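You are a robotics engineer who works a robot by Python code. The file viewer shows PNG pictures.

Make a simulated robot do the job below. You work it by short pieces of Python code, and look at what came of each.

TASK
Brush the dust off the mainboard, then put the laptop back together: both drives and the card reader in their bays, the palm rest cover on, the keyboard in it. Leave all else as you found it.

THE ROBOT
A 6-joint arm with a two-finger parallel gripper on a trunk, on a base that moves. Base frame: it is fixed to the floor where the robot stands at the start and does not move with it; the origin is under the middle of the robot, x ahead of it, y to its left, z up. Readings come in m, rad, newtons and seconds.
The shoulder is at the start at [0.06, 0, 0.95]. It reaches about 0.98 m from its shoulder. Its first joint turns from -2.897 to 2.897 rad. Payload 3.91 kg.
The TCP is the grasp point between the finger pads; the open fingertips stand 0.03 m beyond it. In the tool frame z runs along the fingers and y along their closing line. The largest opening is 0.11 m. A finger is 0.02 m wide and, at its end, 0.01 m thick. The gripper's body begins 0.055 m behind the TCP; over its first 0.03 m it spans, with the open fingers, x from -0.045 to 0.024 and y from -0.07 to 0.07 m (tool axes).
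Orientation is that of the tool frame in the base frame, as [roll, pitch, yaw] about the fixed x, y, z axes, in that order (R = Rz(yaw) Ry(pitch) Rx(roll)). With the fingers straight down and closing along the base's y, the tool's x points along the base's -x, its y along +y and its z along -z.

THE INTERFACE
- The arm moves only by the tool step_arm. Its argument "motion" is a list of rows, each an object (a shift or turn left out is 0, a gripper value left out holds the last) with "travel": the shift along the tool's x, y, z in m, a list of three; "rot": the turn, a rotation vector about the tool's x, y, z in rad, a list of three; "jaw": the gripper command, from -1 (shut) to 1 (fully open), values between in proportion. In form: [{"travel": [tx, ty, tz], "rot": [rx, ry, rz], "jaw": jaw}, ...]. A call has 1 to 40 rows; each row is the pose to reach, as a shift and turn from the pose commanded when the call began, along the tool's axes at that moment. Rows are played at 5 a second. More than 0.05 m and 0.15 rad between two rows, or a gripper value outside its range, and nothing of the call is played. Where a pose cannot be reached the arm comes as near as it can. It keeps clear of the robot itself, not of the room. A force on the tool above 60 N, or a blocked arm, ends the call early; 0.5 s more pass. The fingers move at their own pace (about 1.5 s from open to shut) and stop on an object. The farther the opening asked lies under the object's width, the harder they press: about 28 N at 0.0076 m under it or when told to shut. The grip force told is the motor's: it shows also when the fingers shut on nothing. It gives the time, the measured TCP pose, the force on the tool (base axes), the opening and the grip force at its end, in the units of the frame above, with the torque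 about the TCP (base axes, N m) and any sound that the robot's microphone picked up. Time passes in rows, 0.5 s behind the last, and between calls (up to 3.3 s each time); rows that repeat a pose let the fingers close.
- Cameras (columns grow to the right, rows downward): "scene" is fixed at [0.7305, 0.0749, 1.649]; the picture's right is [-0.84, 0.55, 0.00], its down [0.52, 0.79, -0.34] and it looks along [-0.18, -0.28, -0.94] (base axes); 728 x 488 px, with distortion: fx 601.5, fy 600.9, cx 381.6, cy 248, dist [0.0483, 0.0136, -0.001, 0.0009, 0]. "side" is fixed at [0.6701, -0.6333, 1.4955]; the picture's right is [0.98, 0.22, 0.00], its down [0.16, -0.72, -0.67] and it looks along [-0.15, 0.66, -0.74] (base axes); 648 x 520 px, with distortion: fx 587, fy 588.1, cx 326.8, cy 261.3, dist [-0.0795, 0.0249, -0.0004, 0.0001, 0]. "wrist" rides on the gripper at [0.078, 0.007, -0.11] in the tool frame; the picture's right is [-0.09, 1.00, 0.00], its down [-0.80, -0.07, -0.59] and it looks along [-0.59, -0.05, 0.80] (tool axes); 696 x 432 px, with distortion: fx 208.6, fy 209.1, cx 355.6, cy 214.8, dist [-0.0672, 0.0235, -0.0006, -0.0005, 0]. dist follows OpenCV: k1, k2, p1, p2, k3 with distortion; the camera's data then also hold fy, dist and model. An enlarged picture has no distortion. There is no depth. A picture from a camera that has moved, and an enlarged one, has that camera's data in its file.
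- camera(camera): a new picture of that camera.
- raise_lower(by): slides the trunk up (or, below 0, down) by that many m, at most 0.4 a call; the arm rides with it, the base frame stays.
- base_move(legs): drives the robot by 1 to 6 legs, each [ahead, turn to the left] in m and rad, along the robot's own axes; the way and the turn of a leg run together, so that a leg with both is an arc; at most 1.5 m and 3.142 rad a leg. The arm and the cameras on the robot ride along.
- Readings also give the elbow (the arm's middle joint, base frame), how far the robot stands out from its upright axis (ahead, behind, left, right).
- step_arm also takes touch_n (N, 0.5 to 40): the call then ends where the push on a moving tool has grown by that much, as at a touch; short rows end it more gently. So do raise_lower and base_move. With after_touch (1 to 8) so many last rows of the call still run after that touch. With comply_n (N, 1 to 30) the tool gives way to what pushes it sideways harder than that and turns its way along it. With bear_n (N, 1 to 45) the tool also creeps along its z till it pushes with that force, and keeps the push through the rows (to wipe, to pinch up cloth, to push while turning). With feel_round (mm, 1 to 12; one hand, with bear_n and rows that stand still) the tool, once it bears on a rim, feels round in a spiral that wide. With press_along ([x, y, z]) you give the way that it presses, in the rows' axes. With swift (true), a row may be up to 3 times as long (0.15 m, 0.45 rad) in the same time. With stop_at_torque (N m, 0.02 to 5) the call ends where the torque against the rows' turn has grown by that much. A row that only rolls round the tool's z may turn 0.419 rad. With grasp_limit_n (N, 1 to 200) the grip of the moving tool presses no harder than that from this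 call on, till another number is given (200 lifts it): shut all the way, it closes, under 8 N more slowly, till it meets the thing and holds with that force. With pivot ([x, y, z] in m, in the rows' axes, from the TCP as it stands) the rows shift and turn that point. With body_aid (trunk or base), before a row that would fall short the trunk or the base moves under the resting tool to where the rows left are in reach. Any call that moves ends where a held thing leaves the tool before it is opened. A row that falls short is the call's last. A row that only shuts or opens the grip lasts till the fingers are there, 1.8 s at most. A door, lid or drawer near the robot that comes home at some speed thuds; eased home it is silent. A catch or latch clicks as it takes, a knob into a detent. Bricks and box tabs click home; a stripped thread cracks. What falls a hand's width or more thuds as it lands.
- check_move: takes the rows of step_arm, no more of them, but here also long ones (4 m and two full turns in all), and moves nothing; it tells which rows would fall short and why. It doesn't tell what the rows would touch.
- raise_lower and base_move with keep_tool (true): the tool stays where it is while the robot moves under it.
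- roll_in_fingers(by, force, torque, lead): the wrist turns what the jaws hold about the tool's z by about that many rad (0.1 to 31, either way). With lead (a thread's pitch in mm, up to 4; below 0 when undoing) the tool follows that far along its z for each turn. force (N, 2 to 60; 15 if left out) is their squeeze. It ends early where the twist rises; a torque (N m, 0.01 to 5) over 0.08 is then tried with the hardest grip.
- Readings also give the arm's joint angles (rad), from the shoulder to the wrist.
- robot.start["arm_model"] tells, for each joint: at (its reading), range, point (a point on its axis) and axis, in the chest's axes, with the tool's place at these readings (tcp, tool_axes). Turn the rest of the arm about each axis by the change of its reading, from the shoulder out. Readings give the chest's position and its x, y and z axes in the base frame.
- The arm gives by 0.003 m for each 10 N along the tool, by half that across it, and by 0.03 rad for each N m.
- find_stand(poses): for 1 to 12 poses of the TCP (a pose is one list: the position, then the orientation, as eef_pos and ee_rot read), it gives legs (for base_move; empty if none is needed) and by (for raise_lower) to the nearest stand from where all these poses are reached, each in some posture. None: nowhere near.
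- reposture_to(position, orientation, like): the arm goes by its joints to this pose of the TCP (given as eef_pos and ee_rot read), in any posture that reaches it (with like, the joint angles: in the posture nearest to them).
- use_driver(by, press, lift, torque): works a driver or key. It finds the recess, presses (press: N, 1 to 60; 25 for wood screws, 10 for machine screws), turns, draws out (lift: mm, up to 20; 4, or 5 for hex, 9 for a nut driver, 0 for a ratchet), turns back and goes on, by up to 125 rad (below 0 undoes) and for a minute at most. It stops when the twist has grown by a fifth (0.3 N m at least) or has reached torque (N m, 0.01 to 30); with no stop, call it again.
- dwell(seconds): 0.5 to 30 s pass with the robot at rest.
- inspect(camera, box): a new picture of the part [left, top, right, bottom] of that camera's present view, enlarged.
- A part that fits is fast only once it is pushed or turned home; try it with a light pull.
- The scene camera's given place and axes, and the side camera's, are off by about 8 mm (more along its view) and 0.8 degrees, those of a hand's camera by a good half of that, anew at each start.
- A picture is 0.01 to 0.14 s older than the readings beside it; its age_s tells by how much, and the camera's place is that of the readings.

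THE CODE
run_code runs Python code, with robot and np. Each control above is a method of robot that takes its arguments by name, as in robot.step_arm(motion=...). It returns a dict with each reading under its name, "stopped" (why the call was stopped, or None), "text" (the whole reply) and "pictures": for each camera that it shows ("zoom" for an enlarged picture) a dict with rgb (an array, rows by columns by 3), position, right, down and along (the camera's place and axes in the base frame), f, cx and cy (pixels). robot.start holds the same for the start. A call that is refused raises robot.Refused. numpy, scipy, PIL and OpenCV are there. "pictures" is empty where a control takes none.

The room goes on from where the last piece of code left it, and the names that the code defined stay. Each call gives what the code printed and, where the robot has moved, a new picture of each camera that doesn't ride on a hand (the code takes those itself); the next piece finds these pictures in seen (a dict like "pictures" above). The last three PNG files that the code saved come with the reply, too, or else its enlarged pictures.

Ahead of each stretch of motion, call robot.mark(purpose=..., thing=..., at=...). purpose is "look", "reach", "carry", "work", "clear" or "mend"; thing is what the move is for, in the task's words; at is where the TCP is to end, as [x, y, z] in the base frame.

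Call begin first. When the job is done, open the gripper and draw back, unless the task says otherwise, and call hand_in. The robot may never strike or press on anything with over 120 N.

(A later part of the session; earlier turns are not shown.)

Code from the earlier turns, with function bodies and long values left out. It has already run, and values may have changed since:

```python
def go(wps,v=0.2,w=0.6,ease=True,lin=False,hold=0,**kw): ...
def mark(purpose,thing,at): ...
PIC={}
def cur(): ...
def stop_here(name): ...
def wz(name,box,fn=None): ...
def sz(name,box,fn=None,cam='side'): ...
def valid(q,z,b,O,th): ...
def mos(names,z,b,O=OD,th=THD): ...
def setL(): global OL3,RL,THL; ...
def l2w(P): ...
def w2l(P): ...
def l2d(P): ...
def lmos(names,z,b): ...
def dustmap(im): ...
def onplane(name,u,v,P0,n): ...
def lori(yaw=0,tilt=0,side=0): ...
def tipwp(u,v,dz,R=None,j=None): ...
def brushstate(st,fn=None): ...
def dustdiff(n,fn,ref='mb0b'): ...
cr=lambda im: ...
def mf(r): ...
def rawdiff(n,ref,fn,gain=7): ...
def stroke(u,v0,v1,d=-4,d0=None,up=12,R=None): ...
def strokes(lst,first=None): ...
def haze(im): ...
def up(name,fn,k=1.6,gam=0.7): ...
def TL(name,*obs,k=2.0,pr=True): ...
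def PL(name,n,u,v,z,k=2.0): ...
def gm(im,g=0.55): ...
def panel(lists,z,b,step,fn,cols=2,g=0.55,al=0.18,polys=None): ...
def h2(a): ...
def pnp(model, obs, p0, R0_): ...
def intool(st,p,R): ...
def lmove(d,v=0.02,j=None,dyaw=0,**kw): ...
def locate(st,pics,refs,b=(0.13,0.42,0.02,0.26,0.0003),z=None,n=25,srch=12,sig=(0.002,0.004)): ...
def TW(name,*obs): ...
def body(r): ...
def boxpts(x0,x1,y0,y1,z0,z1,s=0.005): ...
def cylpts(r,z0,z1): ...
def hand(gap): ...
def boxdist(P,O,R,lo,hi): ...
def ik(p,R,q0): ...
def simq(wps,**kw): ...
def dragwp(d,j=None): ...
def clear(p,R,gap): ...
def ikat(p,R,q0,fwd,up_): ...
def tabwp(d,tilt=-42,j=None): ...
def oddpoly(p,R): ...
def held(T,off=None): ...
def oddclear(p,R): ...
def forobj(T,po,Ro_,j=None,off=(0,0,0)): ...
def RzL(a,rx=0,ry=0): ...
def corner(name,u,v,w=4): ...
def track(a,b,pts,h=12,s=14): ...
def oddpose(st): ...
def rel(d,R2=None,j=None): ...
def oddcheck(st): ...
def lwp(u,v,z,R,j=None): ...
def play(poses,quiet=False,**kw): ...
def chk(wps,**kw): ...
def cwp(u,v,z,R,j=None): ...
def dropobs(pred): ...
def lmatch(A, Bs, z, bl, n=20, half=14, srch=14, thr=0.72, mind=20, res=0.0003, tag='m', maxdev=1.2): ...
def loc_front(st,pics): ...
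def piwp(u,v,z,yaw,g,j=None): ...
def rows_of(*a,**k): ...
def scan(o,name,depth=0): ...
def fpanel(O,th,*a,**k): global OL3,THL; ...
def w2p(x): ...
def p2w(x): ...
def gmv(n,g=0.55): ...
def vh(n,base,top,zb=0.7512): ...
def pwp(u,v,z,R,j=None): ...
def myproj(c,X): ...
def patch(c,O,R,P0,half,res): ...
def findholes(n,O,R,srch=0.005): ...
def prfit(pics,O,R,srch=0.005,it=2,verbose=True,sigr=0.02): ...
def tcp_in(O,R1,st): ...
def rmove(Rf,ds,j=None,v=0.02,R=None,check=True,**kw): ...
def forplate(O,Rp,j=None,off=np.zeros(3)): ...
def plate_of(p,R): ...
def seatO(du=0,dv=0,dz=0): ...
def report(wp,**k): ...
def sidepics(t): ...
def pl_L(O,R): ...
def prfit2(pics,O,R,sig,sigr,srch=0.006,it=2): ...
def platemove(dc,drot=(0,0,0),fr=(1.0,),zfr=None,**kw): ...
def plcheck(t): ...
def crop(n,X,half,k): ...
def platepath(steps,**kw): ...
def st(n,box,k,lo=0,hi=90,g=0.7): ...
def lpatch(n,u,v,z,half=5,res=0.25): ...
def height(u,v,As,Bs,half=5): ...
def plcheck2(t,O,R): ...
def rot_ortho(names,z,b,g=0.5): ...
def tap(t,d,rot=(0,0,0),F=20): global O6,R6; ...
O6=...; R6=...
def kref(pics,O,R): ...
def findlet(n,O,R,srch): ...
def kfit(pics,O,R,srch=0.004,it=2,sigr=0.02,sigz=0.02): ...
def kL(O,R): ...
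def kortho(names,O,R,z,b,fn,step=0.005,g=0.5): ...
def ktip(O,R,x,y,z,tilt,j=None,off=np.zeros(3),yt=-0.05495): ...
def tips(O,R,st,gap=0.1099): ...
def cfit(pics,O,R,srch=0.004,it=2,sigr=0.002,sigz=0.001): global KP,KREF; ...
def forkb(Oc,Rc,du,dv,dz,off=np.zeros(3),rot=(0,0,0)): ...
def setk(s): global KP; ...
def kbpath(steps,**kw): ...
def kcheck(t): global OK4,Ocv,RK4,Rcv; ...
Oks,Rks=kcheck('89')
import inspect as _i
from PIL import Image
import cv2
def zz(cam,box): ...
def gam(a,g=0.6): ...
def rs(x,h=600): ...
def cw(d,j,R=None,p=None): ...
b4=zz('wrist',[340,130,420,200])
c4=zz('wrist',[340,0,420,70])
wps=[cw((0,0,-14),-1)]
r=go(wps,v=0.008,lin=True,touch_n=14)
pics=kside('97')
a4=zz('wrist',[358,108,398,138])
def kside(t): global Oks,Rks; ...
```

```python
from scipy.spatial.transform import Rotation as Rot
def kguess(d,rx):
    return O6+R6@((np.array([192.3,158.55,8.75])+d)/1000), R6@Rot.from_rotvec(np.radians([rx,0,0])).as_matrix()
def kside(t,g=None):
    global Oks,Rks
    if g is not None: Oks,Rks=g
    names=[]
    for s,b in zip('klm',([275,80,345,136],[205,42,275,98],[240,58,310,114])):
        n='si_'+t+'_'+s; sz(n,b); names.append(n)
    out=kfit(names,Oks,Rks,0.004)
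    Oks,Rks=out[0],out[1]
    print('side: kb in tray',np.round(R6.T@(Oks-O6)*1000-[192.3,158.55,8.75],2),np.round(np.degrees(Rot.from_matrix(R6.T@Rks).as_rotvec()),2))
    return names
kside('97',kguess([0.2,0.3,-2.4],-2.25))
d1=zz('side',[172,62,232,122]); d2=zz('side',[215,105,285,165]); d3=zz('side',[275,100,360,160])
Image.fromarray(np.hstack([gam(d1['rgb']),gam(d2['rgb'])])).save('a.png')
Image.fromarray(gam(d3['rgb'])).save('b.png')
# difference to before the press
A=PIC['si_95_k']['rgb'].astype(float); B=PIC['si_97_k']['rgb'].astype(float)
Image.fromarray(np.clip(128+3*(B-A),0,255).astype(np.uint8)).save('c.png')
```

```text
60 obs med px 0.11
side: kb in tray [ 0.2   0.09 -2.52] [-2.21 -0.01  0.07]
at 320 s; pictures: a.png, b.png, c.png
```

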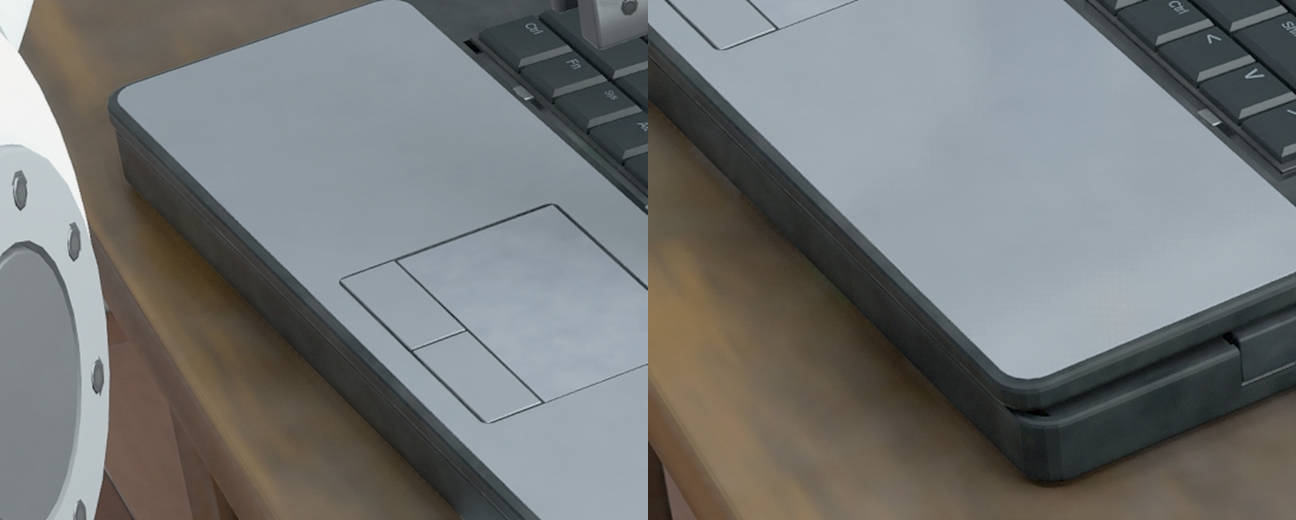

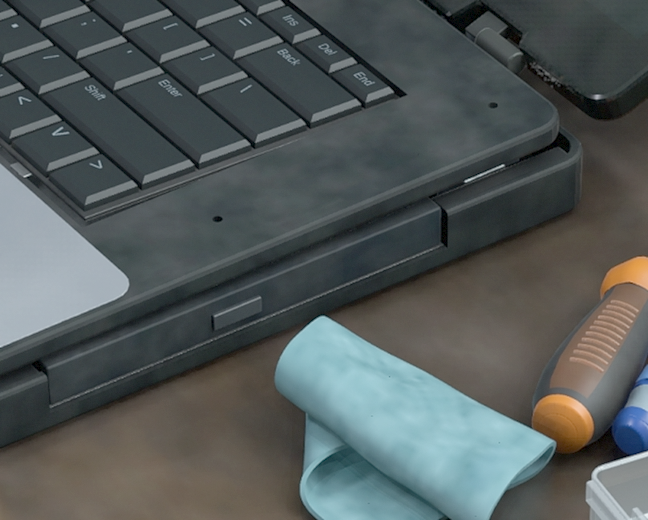

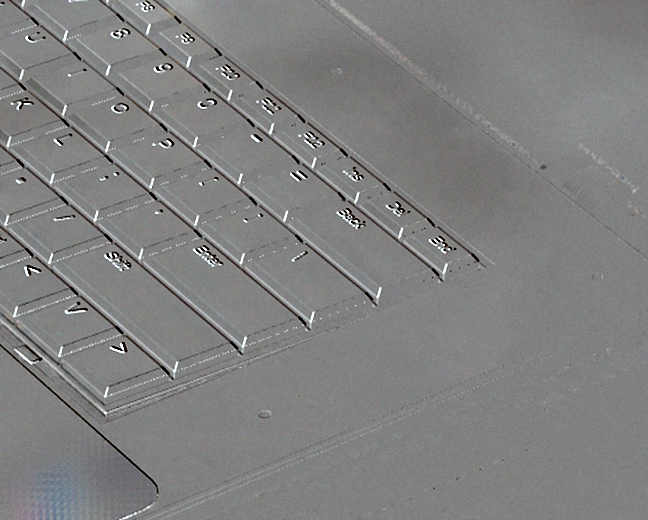

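```python
print(list(PIC.keys()))
import types
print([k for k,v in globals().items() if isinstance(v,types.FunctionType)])
import os; print(os.getcwd(), len(os.listdir('.')), [f for f in os.listdir('.') if 'zoom' not in f][:80])
```

```text
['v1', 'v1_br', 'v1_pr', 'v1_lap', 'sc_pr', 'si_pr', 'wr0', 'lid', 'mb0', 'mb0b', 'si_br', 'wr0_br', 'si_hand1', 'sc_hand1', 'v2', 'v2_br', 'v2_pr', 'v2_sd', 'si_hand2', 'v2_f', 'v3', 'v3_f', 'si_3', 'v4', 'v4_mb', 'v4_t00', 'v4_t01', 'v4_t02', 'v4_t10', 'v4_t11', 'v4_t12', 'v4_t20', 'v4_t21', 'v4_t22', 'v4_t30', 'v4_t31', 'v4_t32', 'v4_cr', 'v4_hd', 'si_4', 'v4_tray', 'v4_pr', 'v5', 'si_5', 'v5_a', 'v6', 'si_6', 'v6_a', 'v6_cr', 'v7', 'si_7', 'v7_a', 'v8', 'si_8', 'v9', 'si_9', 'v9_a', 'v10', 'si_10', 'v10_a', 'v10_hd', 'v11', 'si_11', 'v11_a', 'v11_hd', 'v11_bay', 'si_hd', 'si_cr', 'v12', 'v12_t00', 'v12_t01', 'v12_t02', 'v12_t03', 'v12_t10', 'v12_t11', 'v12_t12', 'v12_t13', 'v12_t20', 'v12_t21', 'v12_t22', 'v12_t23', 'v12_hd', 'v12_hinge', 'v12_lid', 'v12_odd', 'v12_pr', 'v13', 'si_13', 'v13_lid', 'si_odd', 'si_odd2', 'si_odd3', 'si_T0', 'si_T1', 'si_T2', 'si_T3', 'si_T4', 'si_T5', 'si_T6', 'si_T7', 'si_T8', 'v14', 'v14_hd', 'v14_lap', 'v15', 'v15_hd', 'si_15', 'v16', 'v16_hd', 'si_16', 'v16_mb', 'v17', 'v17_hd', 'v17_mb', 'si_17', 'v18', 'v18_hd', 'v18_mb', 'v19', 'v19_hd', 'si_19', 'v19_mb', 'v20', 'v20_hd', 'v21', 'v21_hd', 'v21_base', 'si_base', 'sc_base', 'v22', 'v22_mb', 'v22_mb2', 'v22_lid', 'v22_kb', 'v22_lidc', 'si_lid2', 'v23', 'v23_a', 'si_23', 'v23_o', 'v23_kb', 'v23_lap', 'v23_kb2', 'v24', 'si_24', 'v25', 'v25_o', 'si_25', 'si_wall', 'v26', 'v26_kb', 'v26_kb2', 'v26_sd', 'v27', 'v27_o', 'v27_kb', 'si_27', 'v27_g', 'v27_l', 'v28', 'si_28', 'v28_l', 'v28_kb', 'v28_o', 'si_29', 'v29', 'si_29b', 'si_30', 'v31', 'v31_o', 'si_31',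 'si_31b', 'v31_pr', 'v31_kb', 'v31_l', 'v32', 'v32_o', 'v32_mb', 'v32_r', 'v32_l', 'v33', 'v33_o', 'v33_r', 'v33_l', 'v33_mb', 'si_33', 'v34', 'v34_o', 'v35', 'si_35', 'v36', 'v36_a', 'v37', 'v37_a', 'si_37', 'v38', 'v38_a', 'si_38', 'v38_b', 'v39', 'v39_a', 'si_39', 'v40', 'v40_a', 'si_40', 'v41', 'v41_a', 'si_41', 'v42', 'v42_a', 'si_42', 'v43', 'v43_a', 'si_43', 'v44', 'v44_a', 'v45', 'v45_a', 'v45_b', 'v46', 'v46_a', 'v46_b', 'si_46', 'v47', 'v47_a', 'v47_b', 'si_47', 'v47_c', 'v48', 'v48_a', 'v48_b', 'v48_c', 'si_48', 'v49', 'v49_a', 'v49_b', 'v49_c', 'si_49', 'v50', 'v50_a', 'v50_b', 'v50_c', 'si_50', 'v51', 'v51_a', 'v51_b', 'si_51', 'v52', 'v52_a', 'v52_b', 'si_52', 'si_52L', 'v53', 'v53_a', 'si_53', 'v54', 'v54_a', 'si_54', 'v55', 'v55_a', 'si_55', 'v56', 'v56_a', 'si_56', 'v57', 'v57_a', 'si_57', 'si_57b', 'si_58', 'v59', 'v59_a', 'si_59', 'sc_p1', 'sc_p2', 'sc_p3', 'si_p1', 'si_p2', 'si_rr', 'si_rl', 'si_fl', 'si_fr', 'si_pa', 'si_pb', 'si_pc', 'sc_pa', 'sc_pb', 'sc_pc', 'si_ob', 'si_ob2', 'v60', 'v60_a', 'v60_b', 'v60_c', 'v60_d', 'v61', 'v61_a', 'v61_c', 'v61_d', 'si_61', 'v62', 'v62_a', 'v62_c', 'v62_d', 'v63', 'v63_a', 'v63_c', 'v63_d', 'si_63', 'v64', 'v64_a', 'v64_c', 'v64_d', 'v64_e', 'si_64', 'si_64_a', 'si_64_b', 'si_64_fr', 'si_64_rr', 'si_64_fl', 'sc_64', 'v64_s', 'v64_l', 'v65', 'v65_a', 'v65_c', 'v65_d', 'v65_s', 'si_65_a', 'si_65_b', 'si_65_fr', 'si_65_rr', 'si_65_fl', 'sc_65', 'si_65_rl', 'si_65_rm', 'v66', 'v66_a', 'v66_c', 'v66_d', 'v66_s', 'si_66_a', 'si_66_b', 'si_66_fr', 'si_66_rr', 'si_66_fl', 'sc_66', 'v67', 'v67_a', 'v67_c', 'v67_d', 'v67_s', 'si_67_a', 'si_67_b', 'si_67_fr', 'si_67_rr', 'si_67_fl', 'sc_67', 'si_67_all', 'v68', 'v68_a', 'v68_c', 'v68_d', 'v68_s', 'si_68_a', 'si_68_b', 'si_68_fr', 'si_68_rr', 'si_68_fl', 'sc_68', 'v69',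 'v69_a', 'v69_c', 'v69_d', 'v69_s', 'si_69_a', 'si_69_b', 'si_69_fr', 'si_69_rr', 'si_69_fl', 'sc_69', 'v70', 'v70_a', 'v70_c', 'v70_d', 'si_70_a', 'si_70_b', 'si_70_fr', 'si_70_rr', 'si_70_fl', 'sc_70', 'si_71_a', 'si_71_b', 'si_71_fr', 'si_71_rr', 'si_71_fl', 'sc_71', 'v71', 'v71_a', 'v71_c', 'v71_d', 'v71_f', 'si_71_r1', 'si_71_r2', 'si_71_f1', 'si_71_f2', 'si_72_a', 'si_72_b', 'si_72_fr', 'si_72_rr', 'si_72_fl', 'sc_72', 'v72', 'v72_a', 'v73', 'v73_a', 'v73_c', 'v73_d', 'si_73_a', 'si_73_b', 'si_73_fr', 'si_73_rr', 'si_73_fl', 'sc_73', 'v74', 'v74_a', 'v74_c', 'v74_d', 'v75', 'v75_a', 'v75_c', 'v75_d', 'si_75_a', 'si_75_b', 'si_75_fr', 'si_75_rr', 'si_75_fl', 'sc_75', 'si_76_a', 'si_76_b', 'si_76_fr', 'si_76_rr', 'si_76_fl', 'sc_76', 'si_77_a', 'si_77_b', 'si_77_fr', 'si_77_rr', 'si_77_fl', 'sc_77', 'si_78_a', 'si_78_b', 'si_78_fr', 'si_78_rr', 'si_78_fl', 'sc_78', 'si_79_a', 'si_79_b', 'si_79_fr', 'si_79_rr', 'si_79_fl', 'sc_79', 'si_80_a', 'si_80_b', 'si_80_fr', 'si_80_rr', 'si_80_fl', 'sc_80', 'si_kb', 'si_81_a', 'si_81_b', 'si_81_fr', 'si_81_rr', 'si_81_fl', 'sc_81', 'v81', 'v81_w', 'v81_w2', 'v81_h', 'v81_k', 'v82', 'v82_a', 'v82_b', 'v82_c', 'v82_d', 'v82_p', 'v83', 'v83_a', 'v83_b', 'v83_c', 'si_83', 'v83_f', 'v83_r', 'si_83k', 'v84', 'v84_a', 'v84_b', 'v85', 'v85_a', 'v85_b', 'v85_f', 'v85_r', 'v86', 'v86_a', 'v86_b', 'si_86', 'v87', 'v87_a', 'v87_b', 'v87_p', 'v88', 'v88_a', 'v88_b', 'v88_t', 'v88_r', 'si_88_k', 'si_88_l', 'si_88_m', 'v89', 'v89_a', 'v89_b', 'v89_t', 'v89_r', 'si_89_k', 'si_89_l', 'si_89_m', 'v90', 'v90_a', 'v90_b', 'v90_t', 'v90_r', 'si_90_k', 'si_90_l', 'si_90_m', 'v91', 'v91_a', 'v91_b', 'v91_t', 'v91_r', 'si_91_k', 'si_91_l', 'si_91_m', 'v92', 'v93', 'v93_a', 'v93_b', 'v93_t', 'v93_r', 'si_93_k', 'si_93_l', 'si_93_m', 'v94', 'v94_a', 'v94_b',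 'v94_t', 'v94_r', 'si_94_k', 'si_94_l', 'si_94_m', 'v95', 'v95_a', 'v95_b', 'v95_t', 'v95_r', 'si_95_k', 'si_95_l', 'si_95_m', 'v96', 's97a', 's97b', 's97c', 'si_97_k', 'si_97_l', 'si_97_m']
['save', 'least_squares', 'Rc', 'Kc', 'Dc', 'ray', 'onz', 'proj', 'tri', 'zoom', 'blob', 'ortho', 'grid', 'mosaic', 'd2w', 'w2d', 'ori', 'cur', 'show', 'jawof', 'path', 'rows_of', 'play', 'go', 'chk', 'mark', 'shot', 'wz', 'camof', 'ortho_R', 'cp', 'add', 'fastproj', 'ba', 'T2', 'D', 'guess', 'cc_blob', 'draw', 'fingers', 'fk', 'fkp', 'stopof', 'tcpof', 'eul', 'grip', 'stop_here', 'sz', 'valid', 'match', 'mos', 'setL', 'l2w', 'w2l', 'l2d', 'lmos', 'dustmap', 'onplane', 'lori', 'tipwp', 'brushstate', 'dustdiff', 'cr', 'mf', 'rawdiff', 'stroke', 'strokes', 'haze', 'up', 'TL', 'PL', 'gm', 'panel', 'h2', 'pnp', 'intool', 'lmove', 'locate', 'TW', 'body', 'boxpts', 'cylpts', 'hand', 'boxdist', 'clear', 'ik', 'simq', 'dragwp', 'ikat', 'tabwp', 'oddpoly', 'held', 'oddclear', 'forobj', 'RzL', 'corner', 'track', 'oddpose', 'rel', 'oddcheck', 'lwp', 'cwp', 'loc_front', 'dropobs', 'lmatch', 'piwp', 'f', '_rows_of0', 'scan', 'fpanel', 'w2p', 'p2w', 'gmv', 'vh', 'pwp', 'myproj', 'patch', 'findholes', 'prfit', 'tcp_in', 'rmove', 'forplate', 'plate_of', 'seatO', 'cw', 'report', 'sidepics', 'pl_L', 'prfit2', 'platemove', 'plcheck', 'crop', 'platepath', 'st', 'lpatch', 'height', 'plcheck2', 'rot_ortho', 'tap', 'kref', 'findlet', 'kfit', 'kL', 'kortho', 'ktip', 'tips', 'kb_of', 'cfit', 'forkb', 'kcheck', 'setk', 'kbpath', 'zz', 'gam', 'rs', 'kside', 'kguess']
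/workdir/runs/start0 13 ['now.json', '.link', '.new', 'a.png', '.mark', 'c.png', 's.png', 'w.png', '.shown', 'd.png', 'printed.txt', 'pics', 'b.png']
at 320 s; pictures: none, as the robot has not moved
```

```python
def P(n,g=0.6): return gam(PIC[n]['rgb'],g)
def tile(ns,h=480,g=0.6): return np.hstack([rs(P(n,g),h) for n in ns])
Image.fromarray(np.vstack([cv2.resize(tile(['si_58','si_59']),(1300,520)),cv2.resize(tile(['v59','v59_a']),(1300,406))])).save('a.png')
Image.fromarray(np.vstack([cv2.resize(tile(['v81_w','v81_w2']),(1392,434)),cv2.resize(tile(['v81_h','v82_p']),(1392,434))])).save('b.png')
Image.fromarray(np.vstack([cv2.resize(tile(['v56','v56_a']),(1392,434)),cv2.resize(tile(['v57','v57_a']),(1392,434))])).save('c.png')
```

```text
at 320 s; pictures: a.png, b.png, c.png
```

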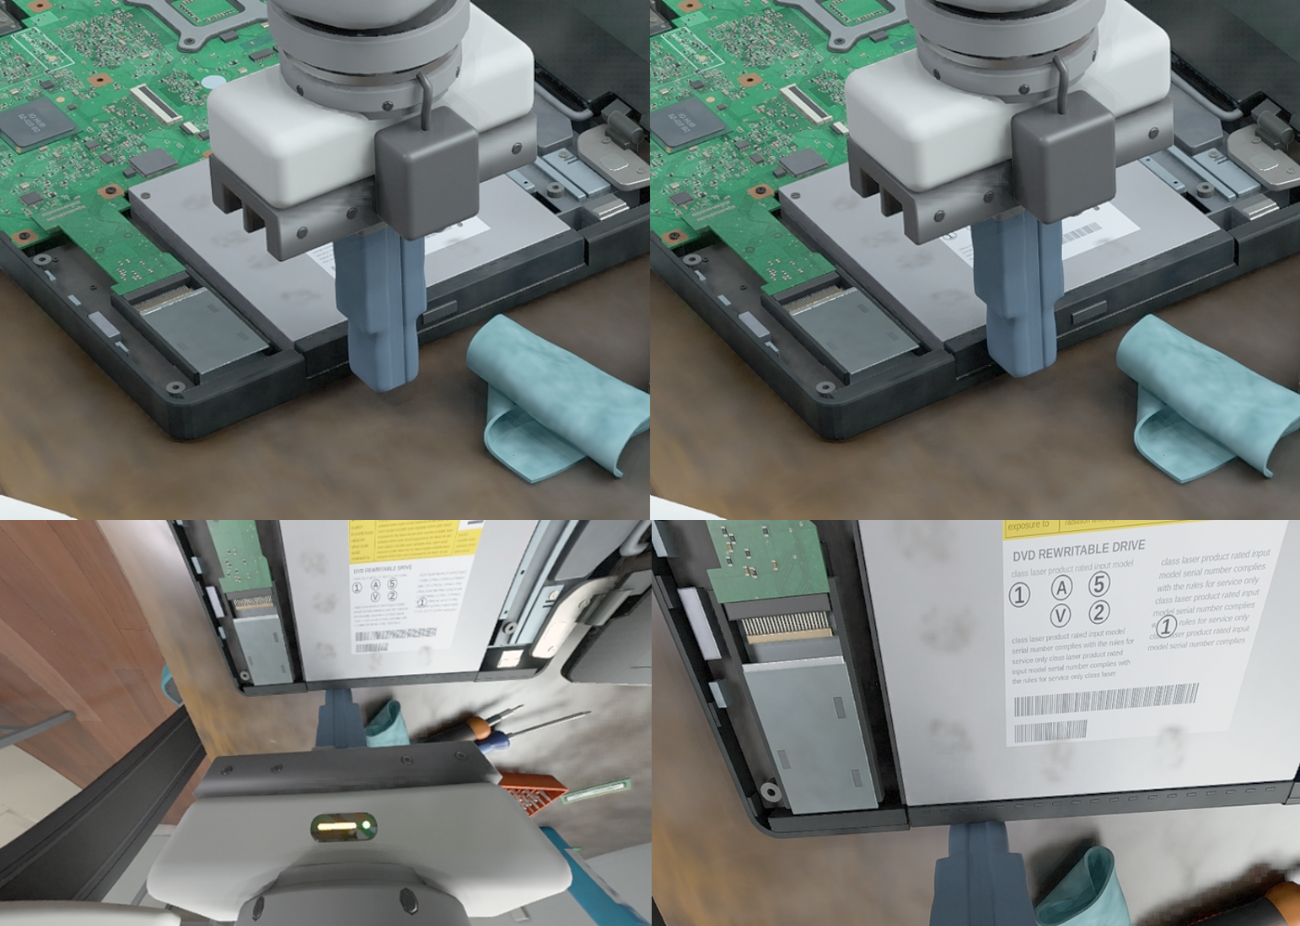

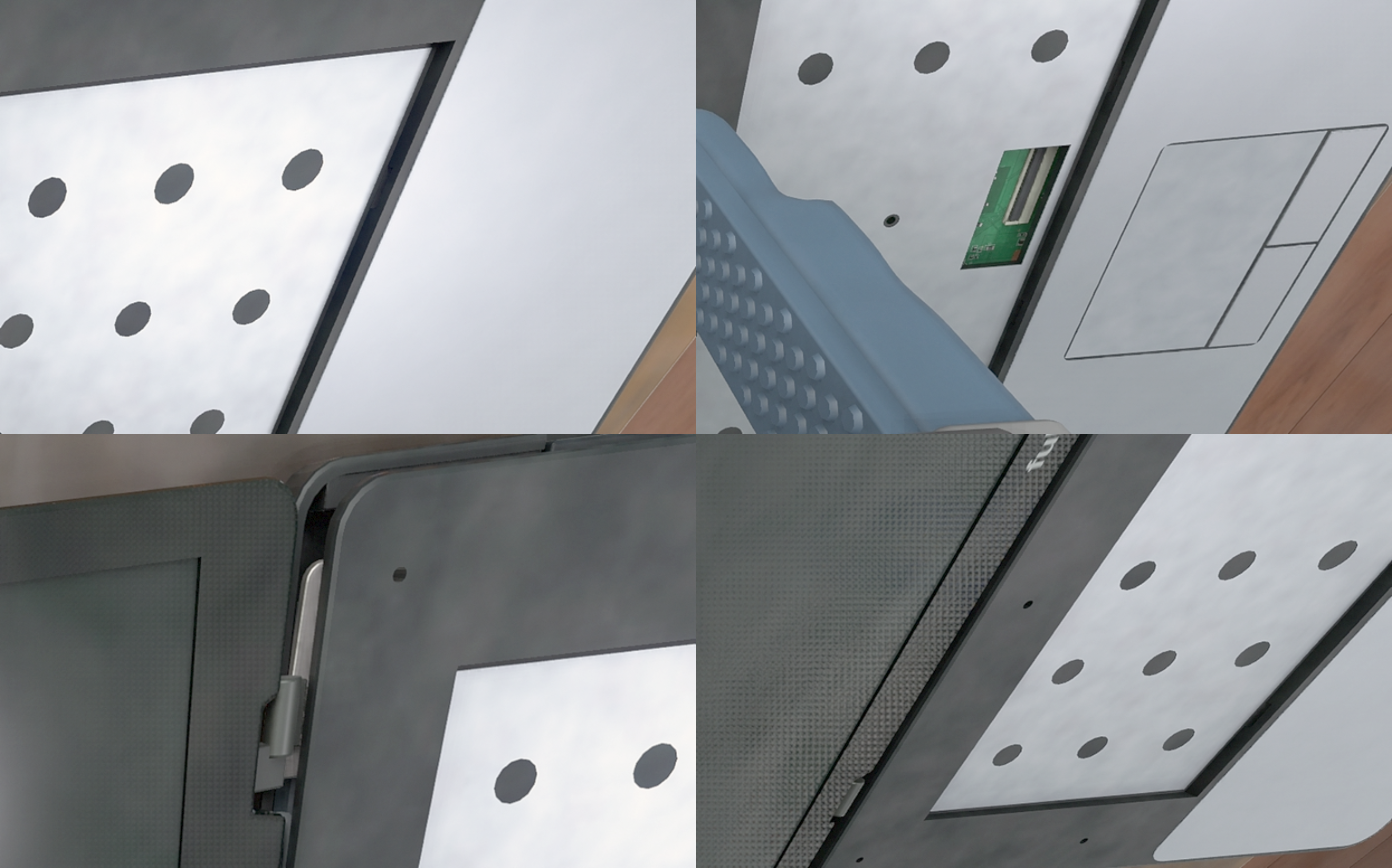

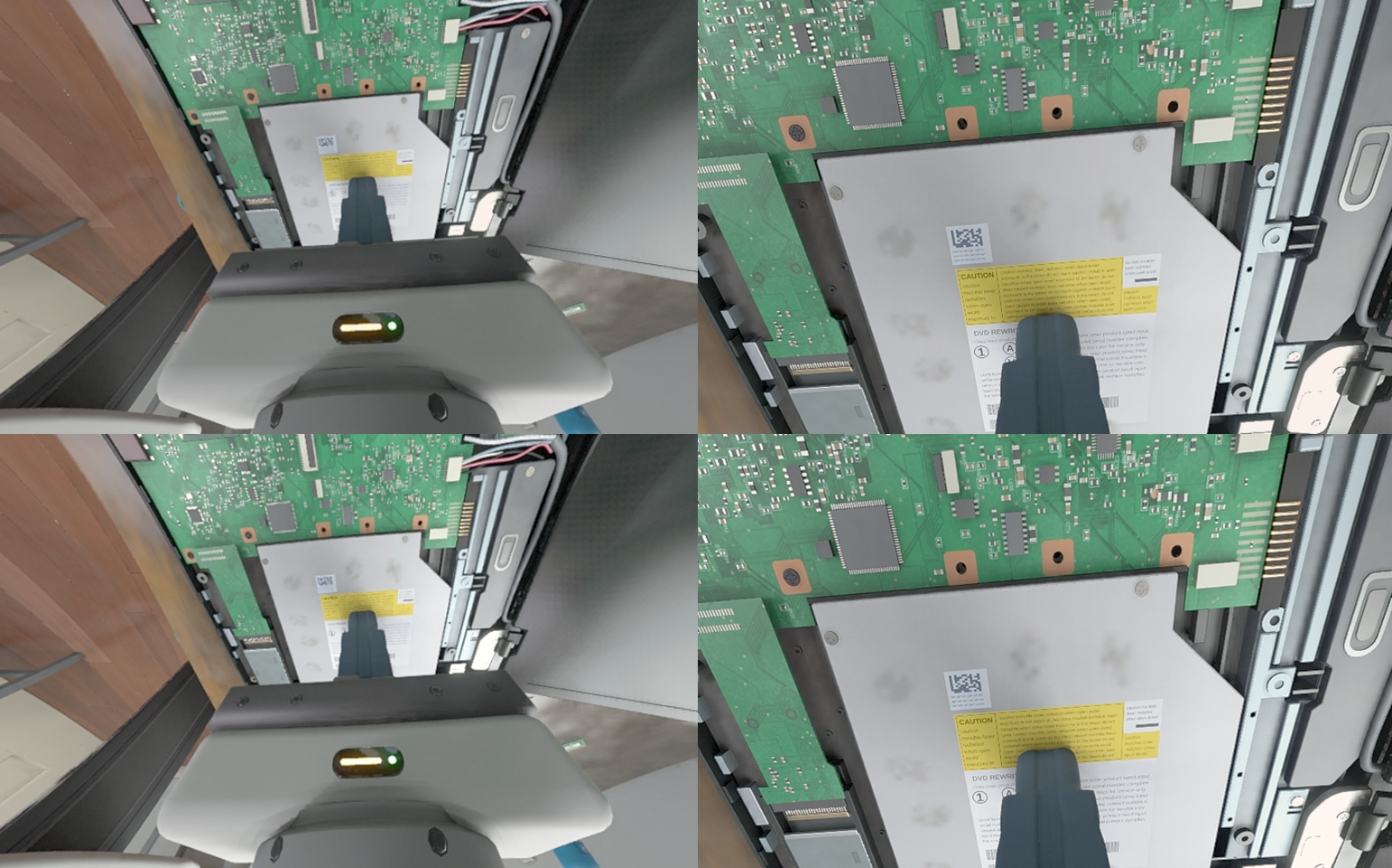

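```python
def crp(n,b,k=4,g=0.35,mx=None):
    a=PIC[n]['rgb'][b[1]:b[3],b[0]:b[2]].astype(float)
    if mx: a=np.clip(a/mx*255,0,255)
    a=(255*(a/255)**g).astype(np.uint8)
    return cv2.resize(a,None,fx=k,fy=k,interpolation=cv2.INTER_CUBIC)
Image.fromarray(np.hstack([crp('v81_w',[330,20,480,230],4,0.6,70),crp('v81_w',[250,220,400,430],4,0.6,70)])).save('a.png')
Image.fromarray(np.hstack([crp('v81_w2',[350,0,500,210],4,0.6,70),crp('v81_w2',[270,190,420,400],4,0.6,70)])).save('b.png')
Image.fromarray(crp('v82_p',[420,110,696,400],3,0.6,70)).save('c.png')
```

```text
at 320 s; pictures: a.png, b.png, c.png
```

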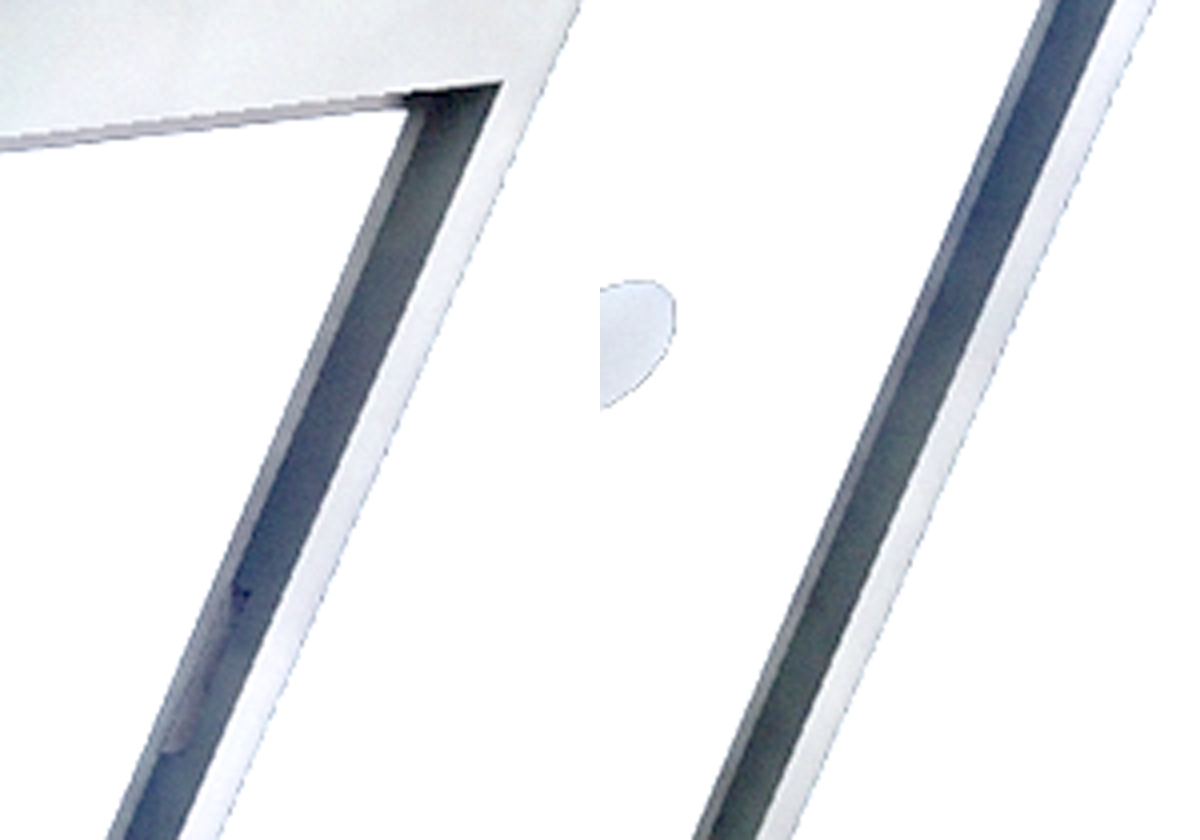

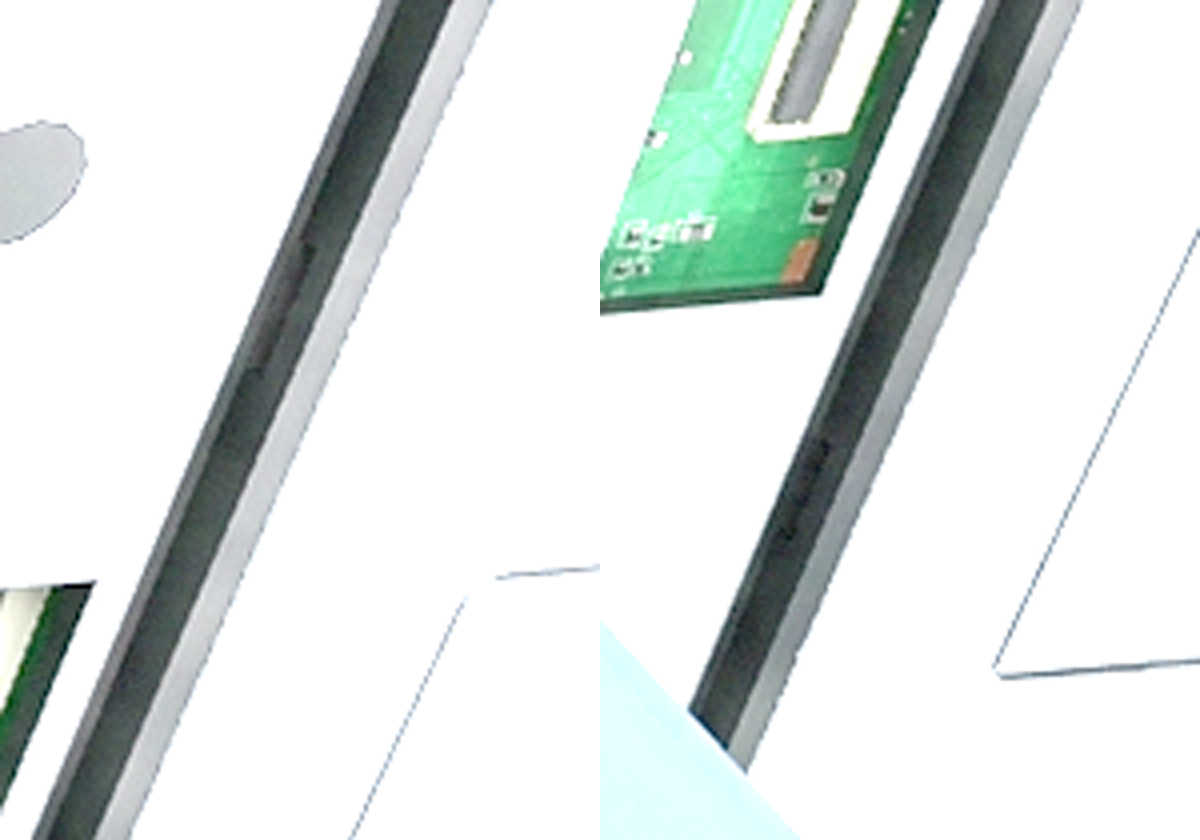

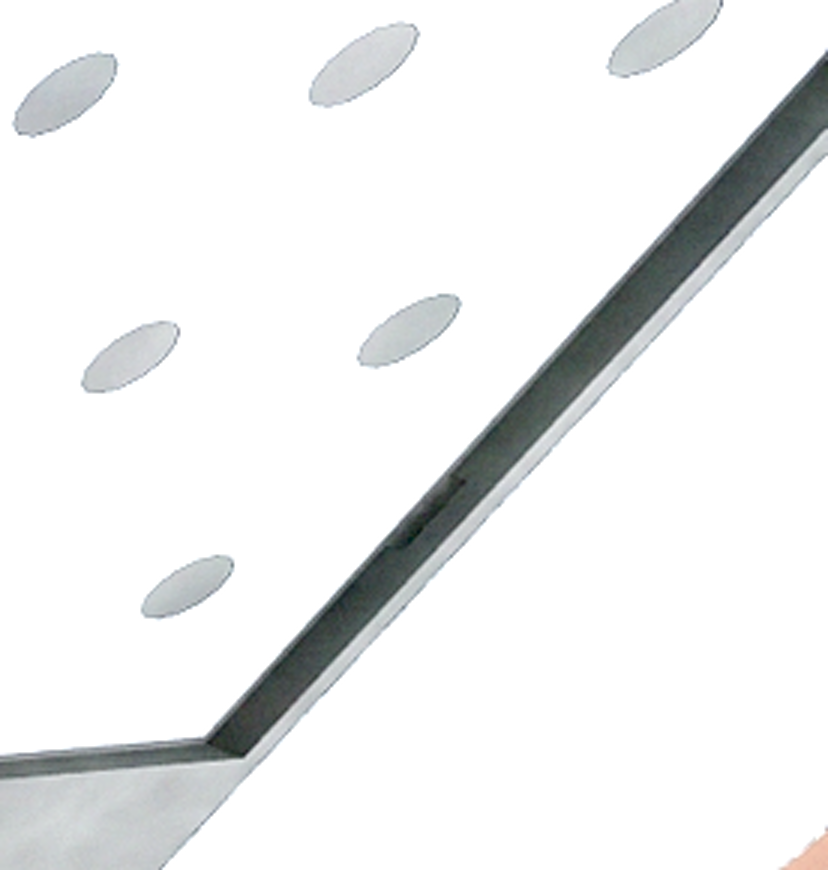

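```python
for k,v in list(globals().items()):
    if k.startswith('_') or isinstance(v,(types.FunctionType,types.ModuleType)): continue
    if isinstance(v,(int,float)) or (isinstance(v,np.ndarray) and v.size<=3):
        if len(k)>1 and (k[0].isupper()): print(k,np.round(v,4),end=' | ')
Image.fromarray(np.vstack([cv2.resize(tile(['si_61','si_63']),(1300,520)),cv2.resize(tile(['si_64','si_64_rr']),(1300,520))])).save('a.png')
Image.fromarray(np.vstack([cv2.resize(tile(['si_rl','si_rr']),(1300,520)),cv2.resize(tile(['si_fl','si_fr']),(1300,520))])).save('b.png')
Image.fromarray(np.vstack([cv2.resize(tile(['si_81_a','si_81_rr']),(1300,520)),cv2.resize(tile(['si_81_fl','si_81_fr']),(1300,520))])).save('c.png')
```

```text
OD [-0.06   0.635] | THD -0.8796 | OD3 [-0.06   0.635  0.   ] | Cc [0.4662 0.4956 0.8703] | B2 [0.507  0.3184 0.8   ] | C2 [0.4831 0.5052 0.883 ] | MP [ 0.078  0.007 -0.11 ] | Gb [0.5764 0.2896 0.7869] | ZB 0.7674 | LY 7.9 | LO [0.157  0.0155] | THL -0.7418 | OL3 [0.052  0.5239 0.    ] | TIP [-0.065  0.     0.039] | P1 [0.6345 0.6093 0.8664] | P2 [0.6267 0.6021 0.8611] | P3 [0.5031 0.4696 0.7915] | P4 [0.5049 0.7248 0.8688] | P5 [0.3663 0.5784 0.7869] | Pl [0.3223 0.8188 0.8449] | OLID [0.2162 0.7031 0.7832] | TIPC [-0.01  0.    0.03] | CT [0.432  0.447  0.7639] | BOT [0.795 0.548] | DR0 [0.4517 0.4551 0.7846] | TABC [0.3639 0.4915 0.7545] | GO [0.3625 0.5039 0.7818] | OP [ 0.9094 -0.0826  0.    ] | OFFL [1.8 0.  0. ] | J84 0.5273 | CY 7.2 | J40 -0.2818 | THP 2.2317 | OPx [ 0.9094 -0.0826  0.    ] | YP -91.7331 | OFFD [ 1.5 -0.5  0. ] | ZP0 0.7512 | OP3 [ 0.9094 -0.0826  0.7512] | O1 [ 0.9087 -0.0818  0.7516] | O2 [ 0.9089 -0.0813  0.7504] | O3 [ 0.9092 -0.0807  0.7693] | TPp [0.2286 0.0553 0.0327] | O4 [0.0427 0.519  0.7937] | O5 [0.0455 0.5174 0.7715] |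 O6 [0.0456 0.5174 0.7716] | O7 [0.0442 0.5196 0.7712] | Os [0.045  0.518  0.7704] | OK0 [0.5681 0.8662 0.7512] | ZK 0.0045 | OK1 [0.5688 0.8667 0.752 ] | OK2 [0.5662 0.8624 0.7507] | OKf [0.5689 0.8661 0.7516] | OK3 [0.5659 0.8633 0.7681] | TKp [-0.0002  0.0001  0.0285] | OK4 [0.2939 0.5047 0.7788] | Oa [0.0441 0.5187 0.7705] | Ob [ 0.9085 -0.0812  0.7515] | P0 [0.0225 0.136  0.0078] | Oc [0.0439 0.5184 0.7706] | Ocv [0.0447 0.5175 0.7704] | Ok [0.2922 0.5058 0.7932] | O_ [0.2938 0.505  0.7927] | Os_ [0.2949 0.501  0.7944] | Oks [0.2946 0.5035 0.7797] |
at 320 s; pictures: a.png, b.png, c.png
```

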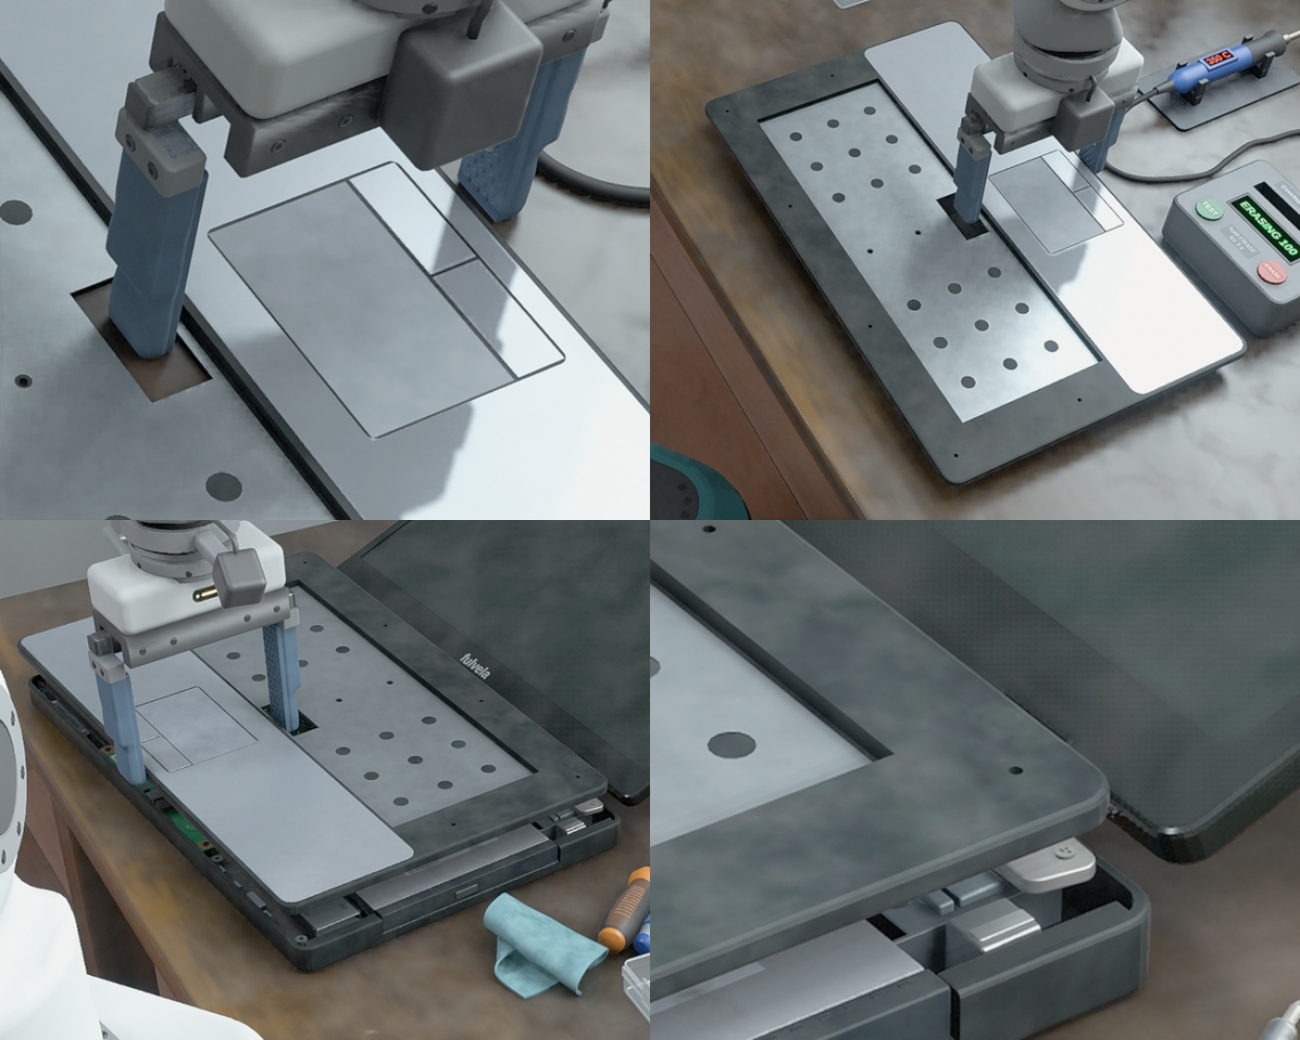

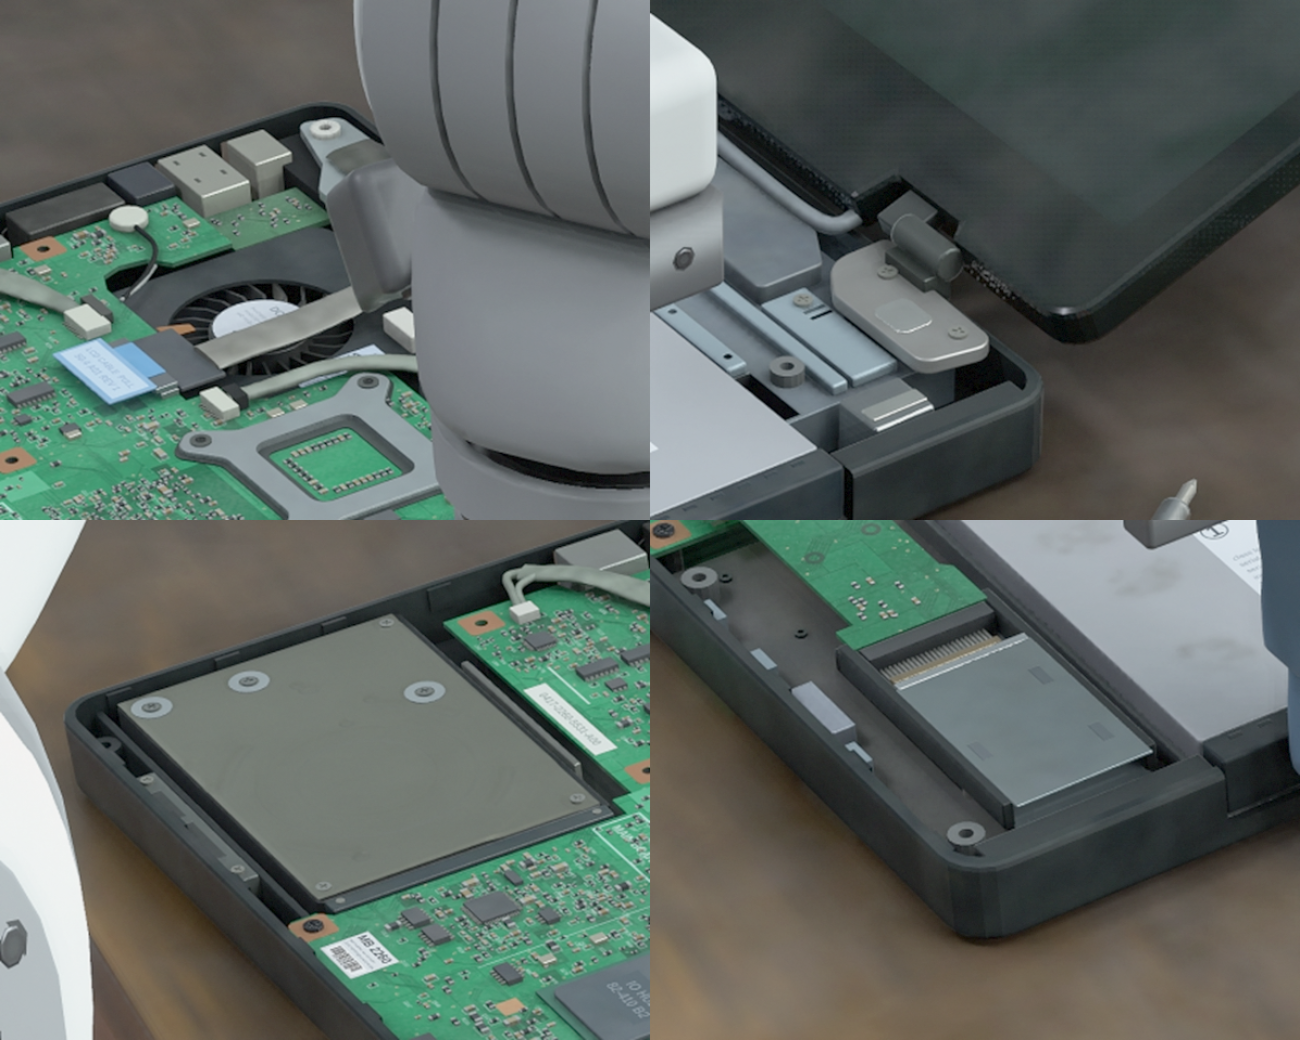

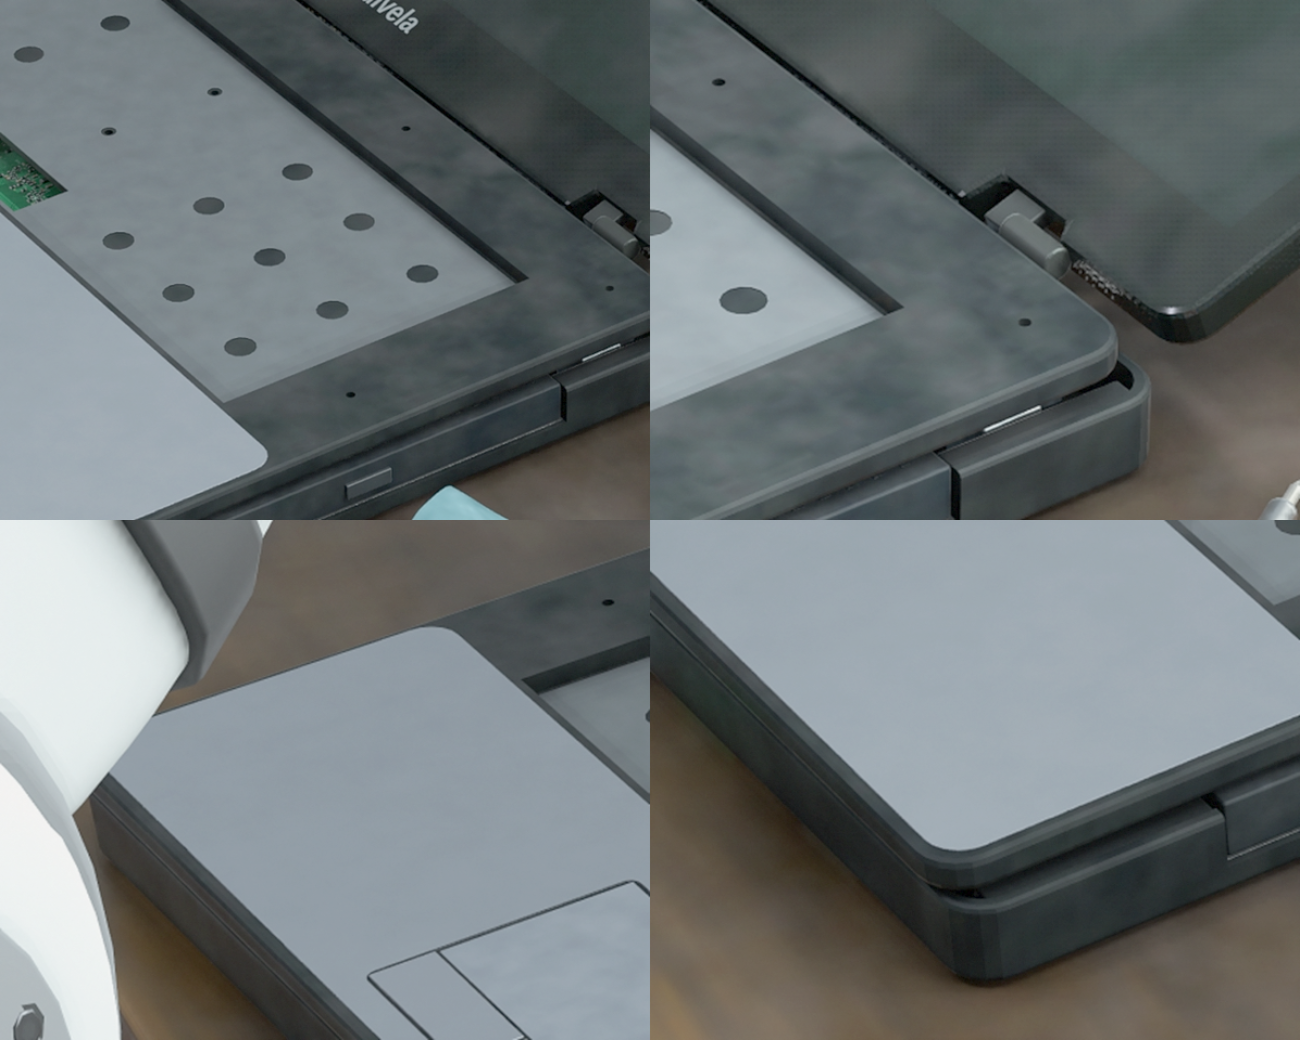

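```python
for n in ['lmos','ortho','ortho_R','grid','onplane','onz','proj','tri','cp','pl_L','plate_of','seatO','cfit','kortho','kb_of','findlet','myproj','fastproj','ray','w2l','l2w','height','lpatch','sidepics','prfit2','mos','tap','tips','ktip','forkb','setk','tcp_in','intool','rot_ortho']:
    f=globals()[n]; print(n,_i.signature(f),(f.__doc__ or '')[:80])
print(np.round(w2l(O6),4)); 
for c in ([0,0,8.75],[385,0,8.75],[385,252,8.75],[0,252,8.75]):
    print(c,np.round(w2l(O6+R6@np.array(c)/1000),4))
```

```text
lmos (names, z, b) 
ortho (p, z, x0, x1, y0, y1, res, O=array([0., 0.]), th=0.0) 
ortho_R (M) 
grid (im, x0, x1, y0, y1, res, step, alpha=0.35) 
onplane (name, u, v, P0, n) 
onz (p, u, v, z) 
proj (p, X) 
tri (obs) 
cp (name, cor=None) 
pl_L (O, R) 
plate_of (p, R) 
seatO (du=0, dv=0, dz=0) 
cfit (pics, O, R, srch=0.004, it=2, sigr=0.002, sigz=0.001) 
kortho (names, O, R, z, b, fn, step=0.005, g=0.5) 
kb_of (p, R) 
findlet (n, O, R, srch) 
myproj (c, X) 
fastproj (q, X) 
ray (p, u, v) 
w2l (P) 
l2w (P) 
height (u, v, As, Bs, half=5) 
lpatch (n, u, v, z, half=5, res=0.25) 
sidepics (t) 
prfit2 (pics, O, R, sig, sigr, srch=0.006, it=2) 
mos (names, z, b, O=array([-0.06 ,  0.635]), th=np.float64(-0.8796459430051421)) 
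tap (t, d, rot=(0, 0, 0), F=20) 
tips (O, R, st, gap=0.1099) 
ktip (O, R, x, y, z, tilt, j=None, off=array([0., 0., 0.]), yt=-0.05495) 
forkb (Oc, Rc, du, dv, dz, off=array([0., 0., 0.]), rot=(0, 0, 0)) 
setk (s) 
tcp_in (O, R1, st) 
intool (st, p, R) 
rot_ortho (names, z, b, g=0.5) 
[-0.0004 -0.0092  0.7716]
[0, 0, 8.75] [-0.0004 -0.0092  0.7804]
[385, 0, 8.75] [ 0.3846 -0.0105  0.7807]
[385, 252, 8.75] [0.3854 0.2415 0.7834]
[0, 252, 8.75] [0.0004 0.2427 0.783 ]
at 320 s; pictures: none, as the robot has not moved
```

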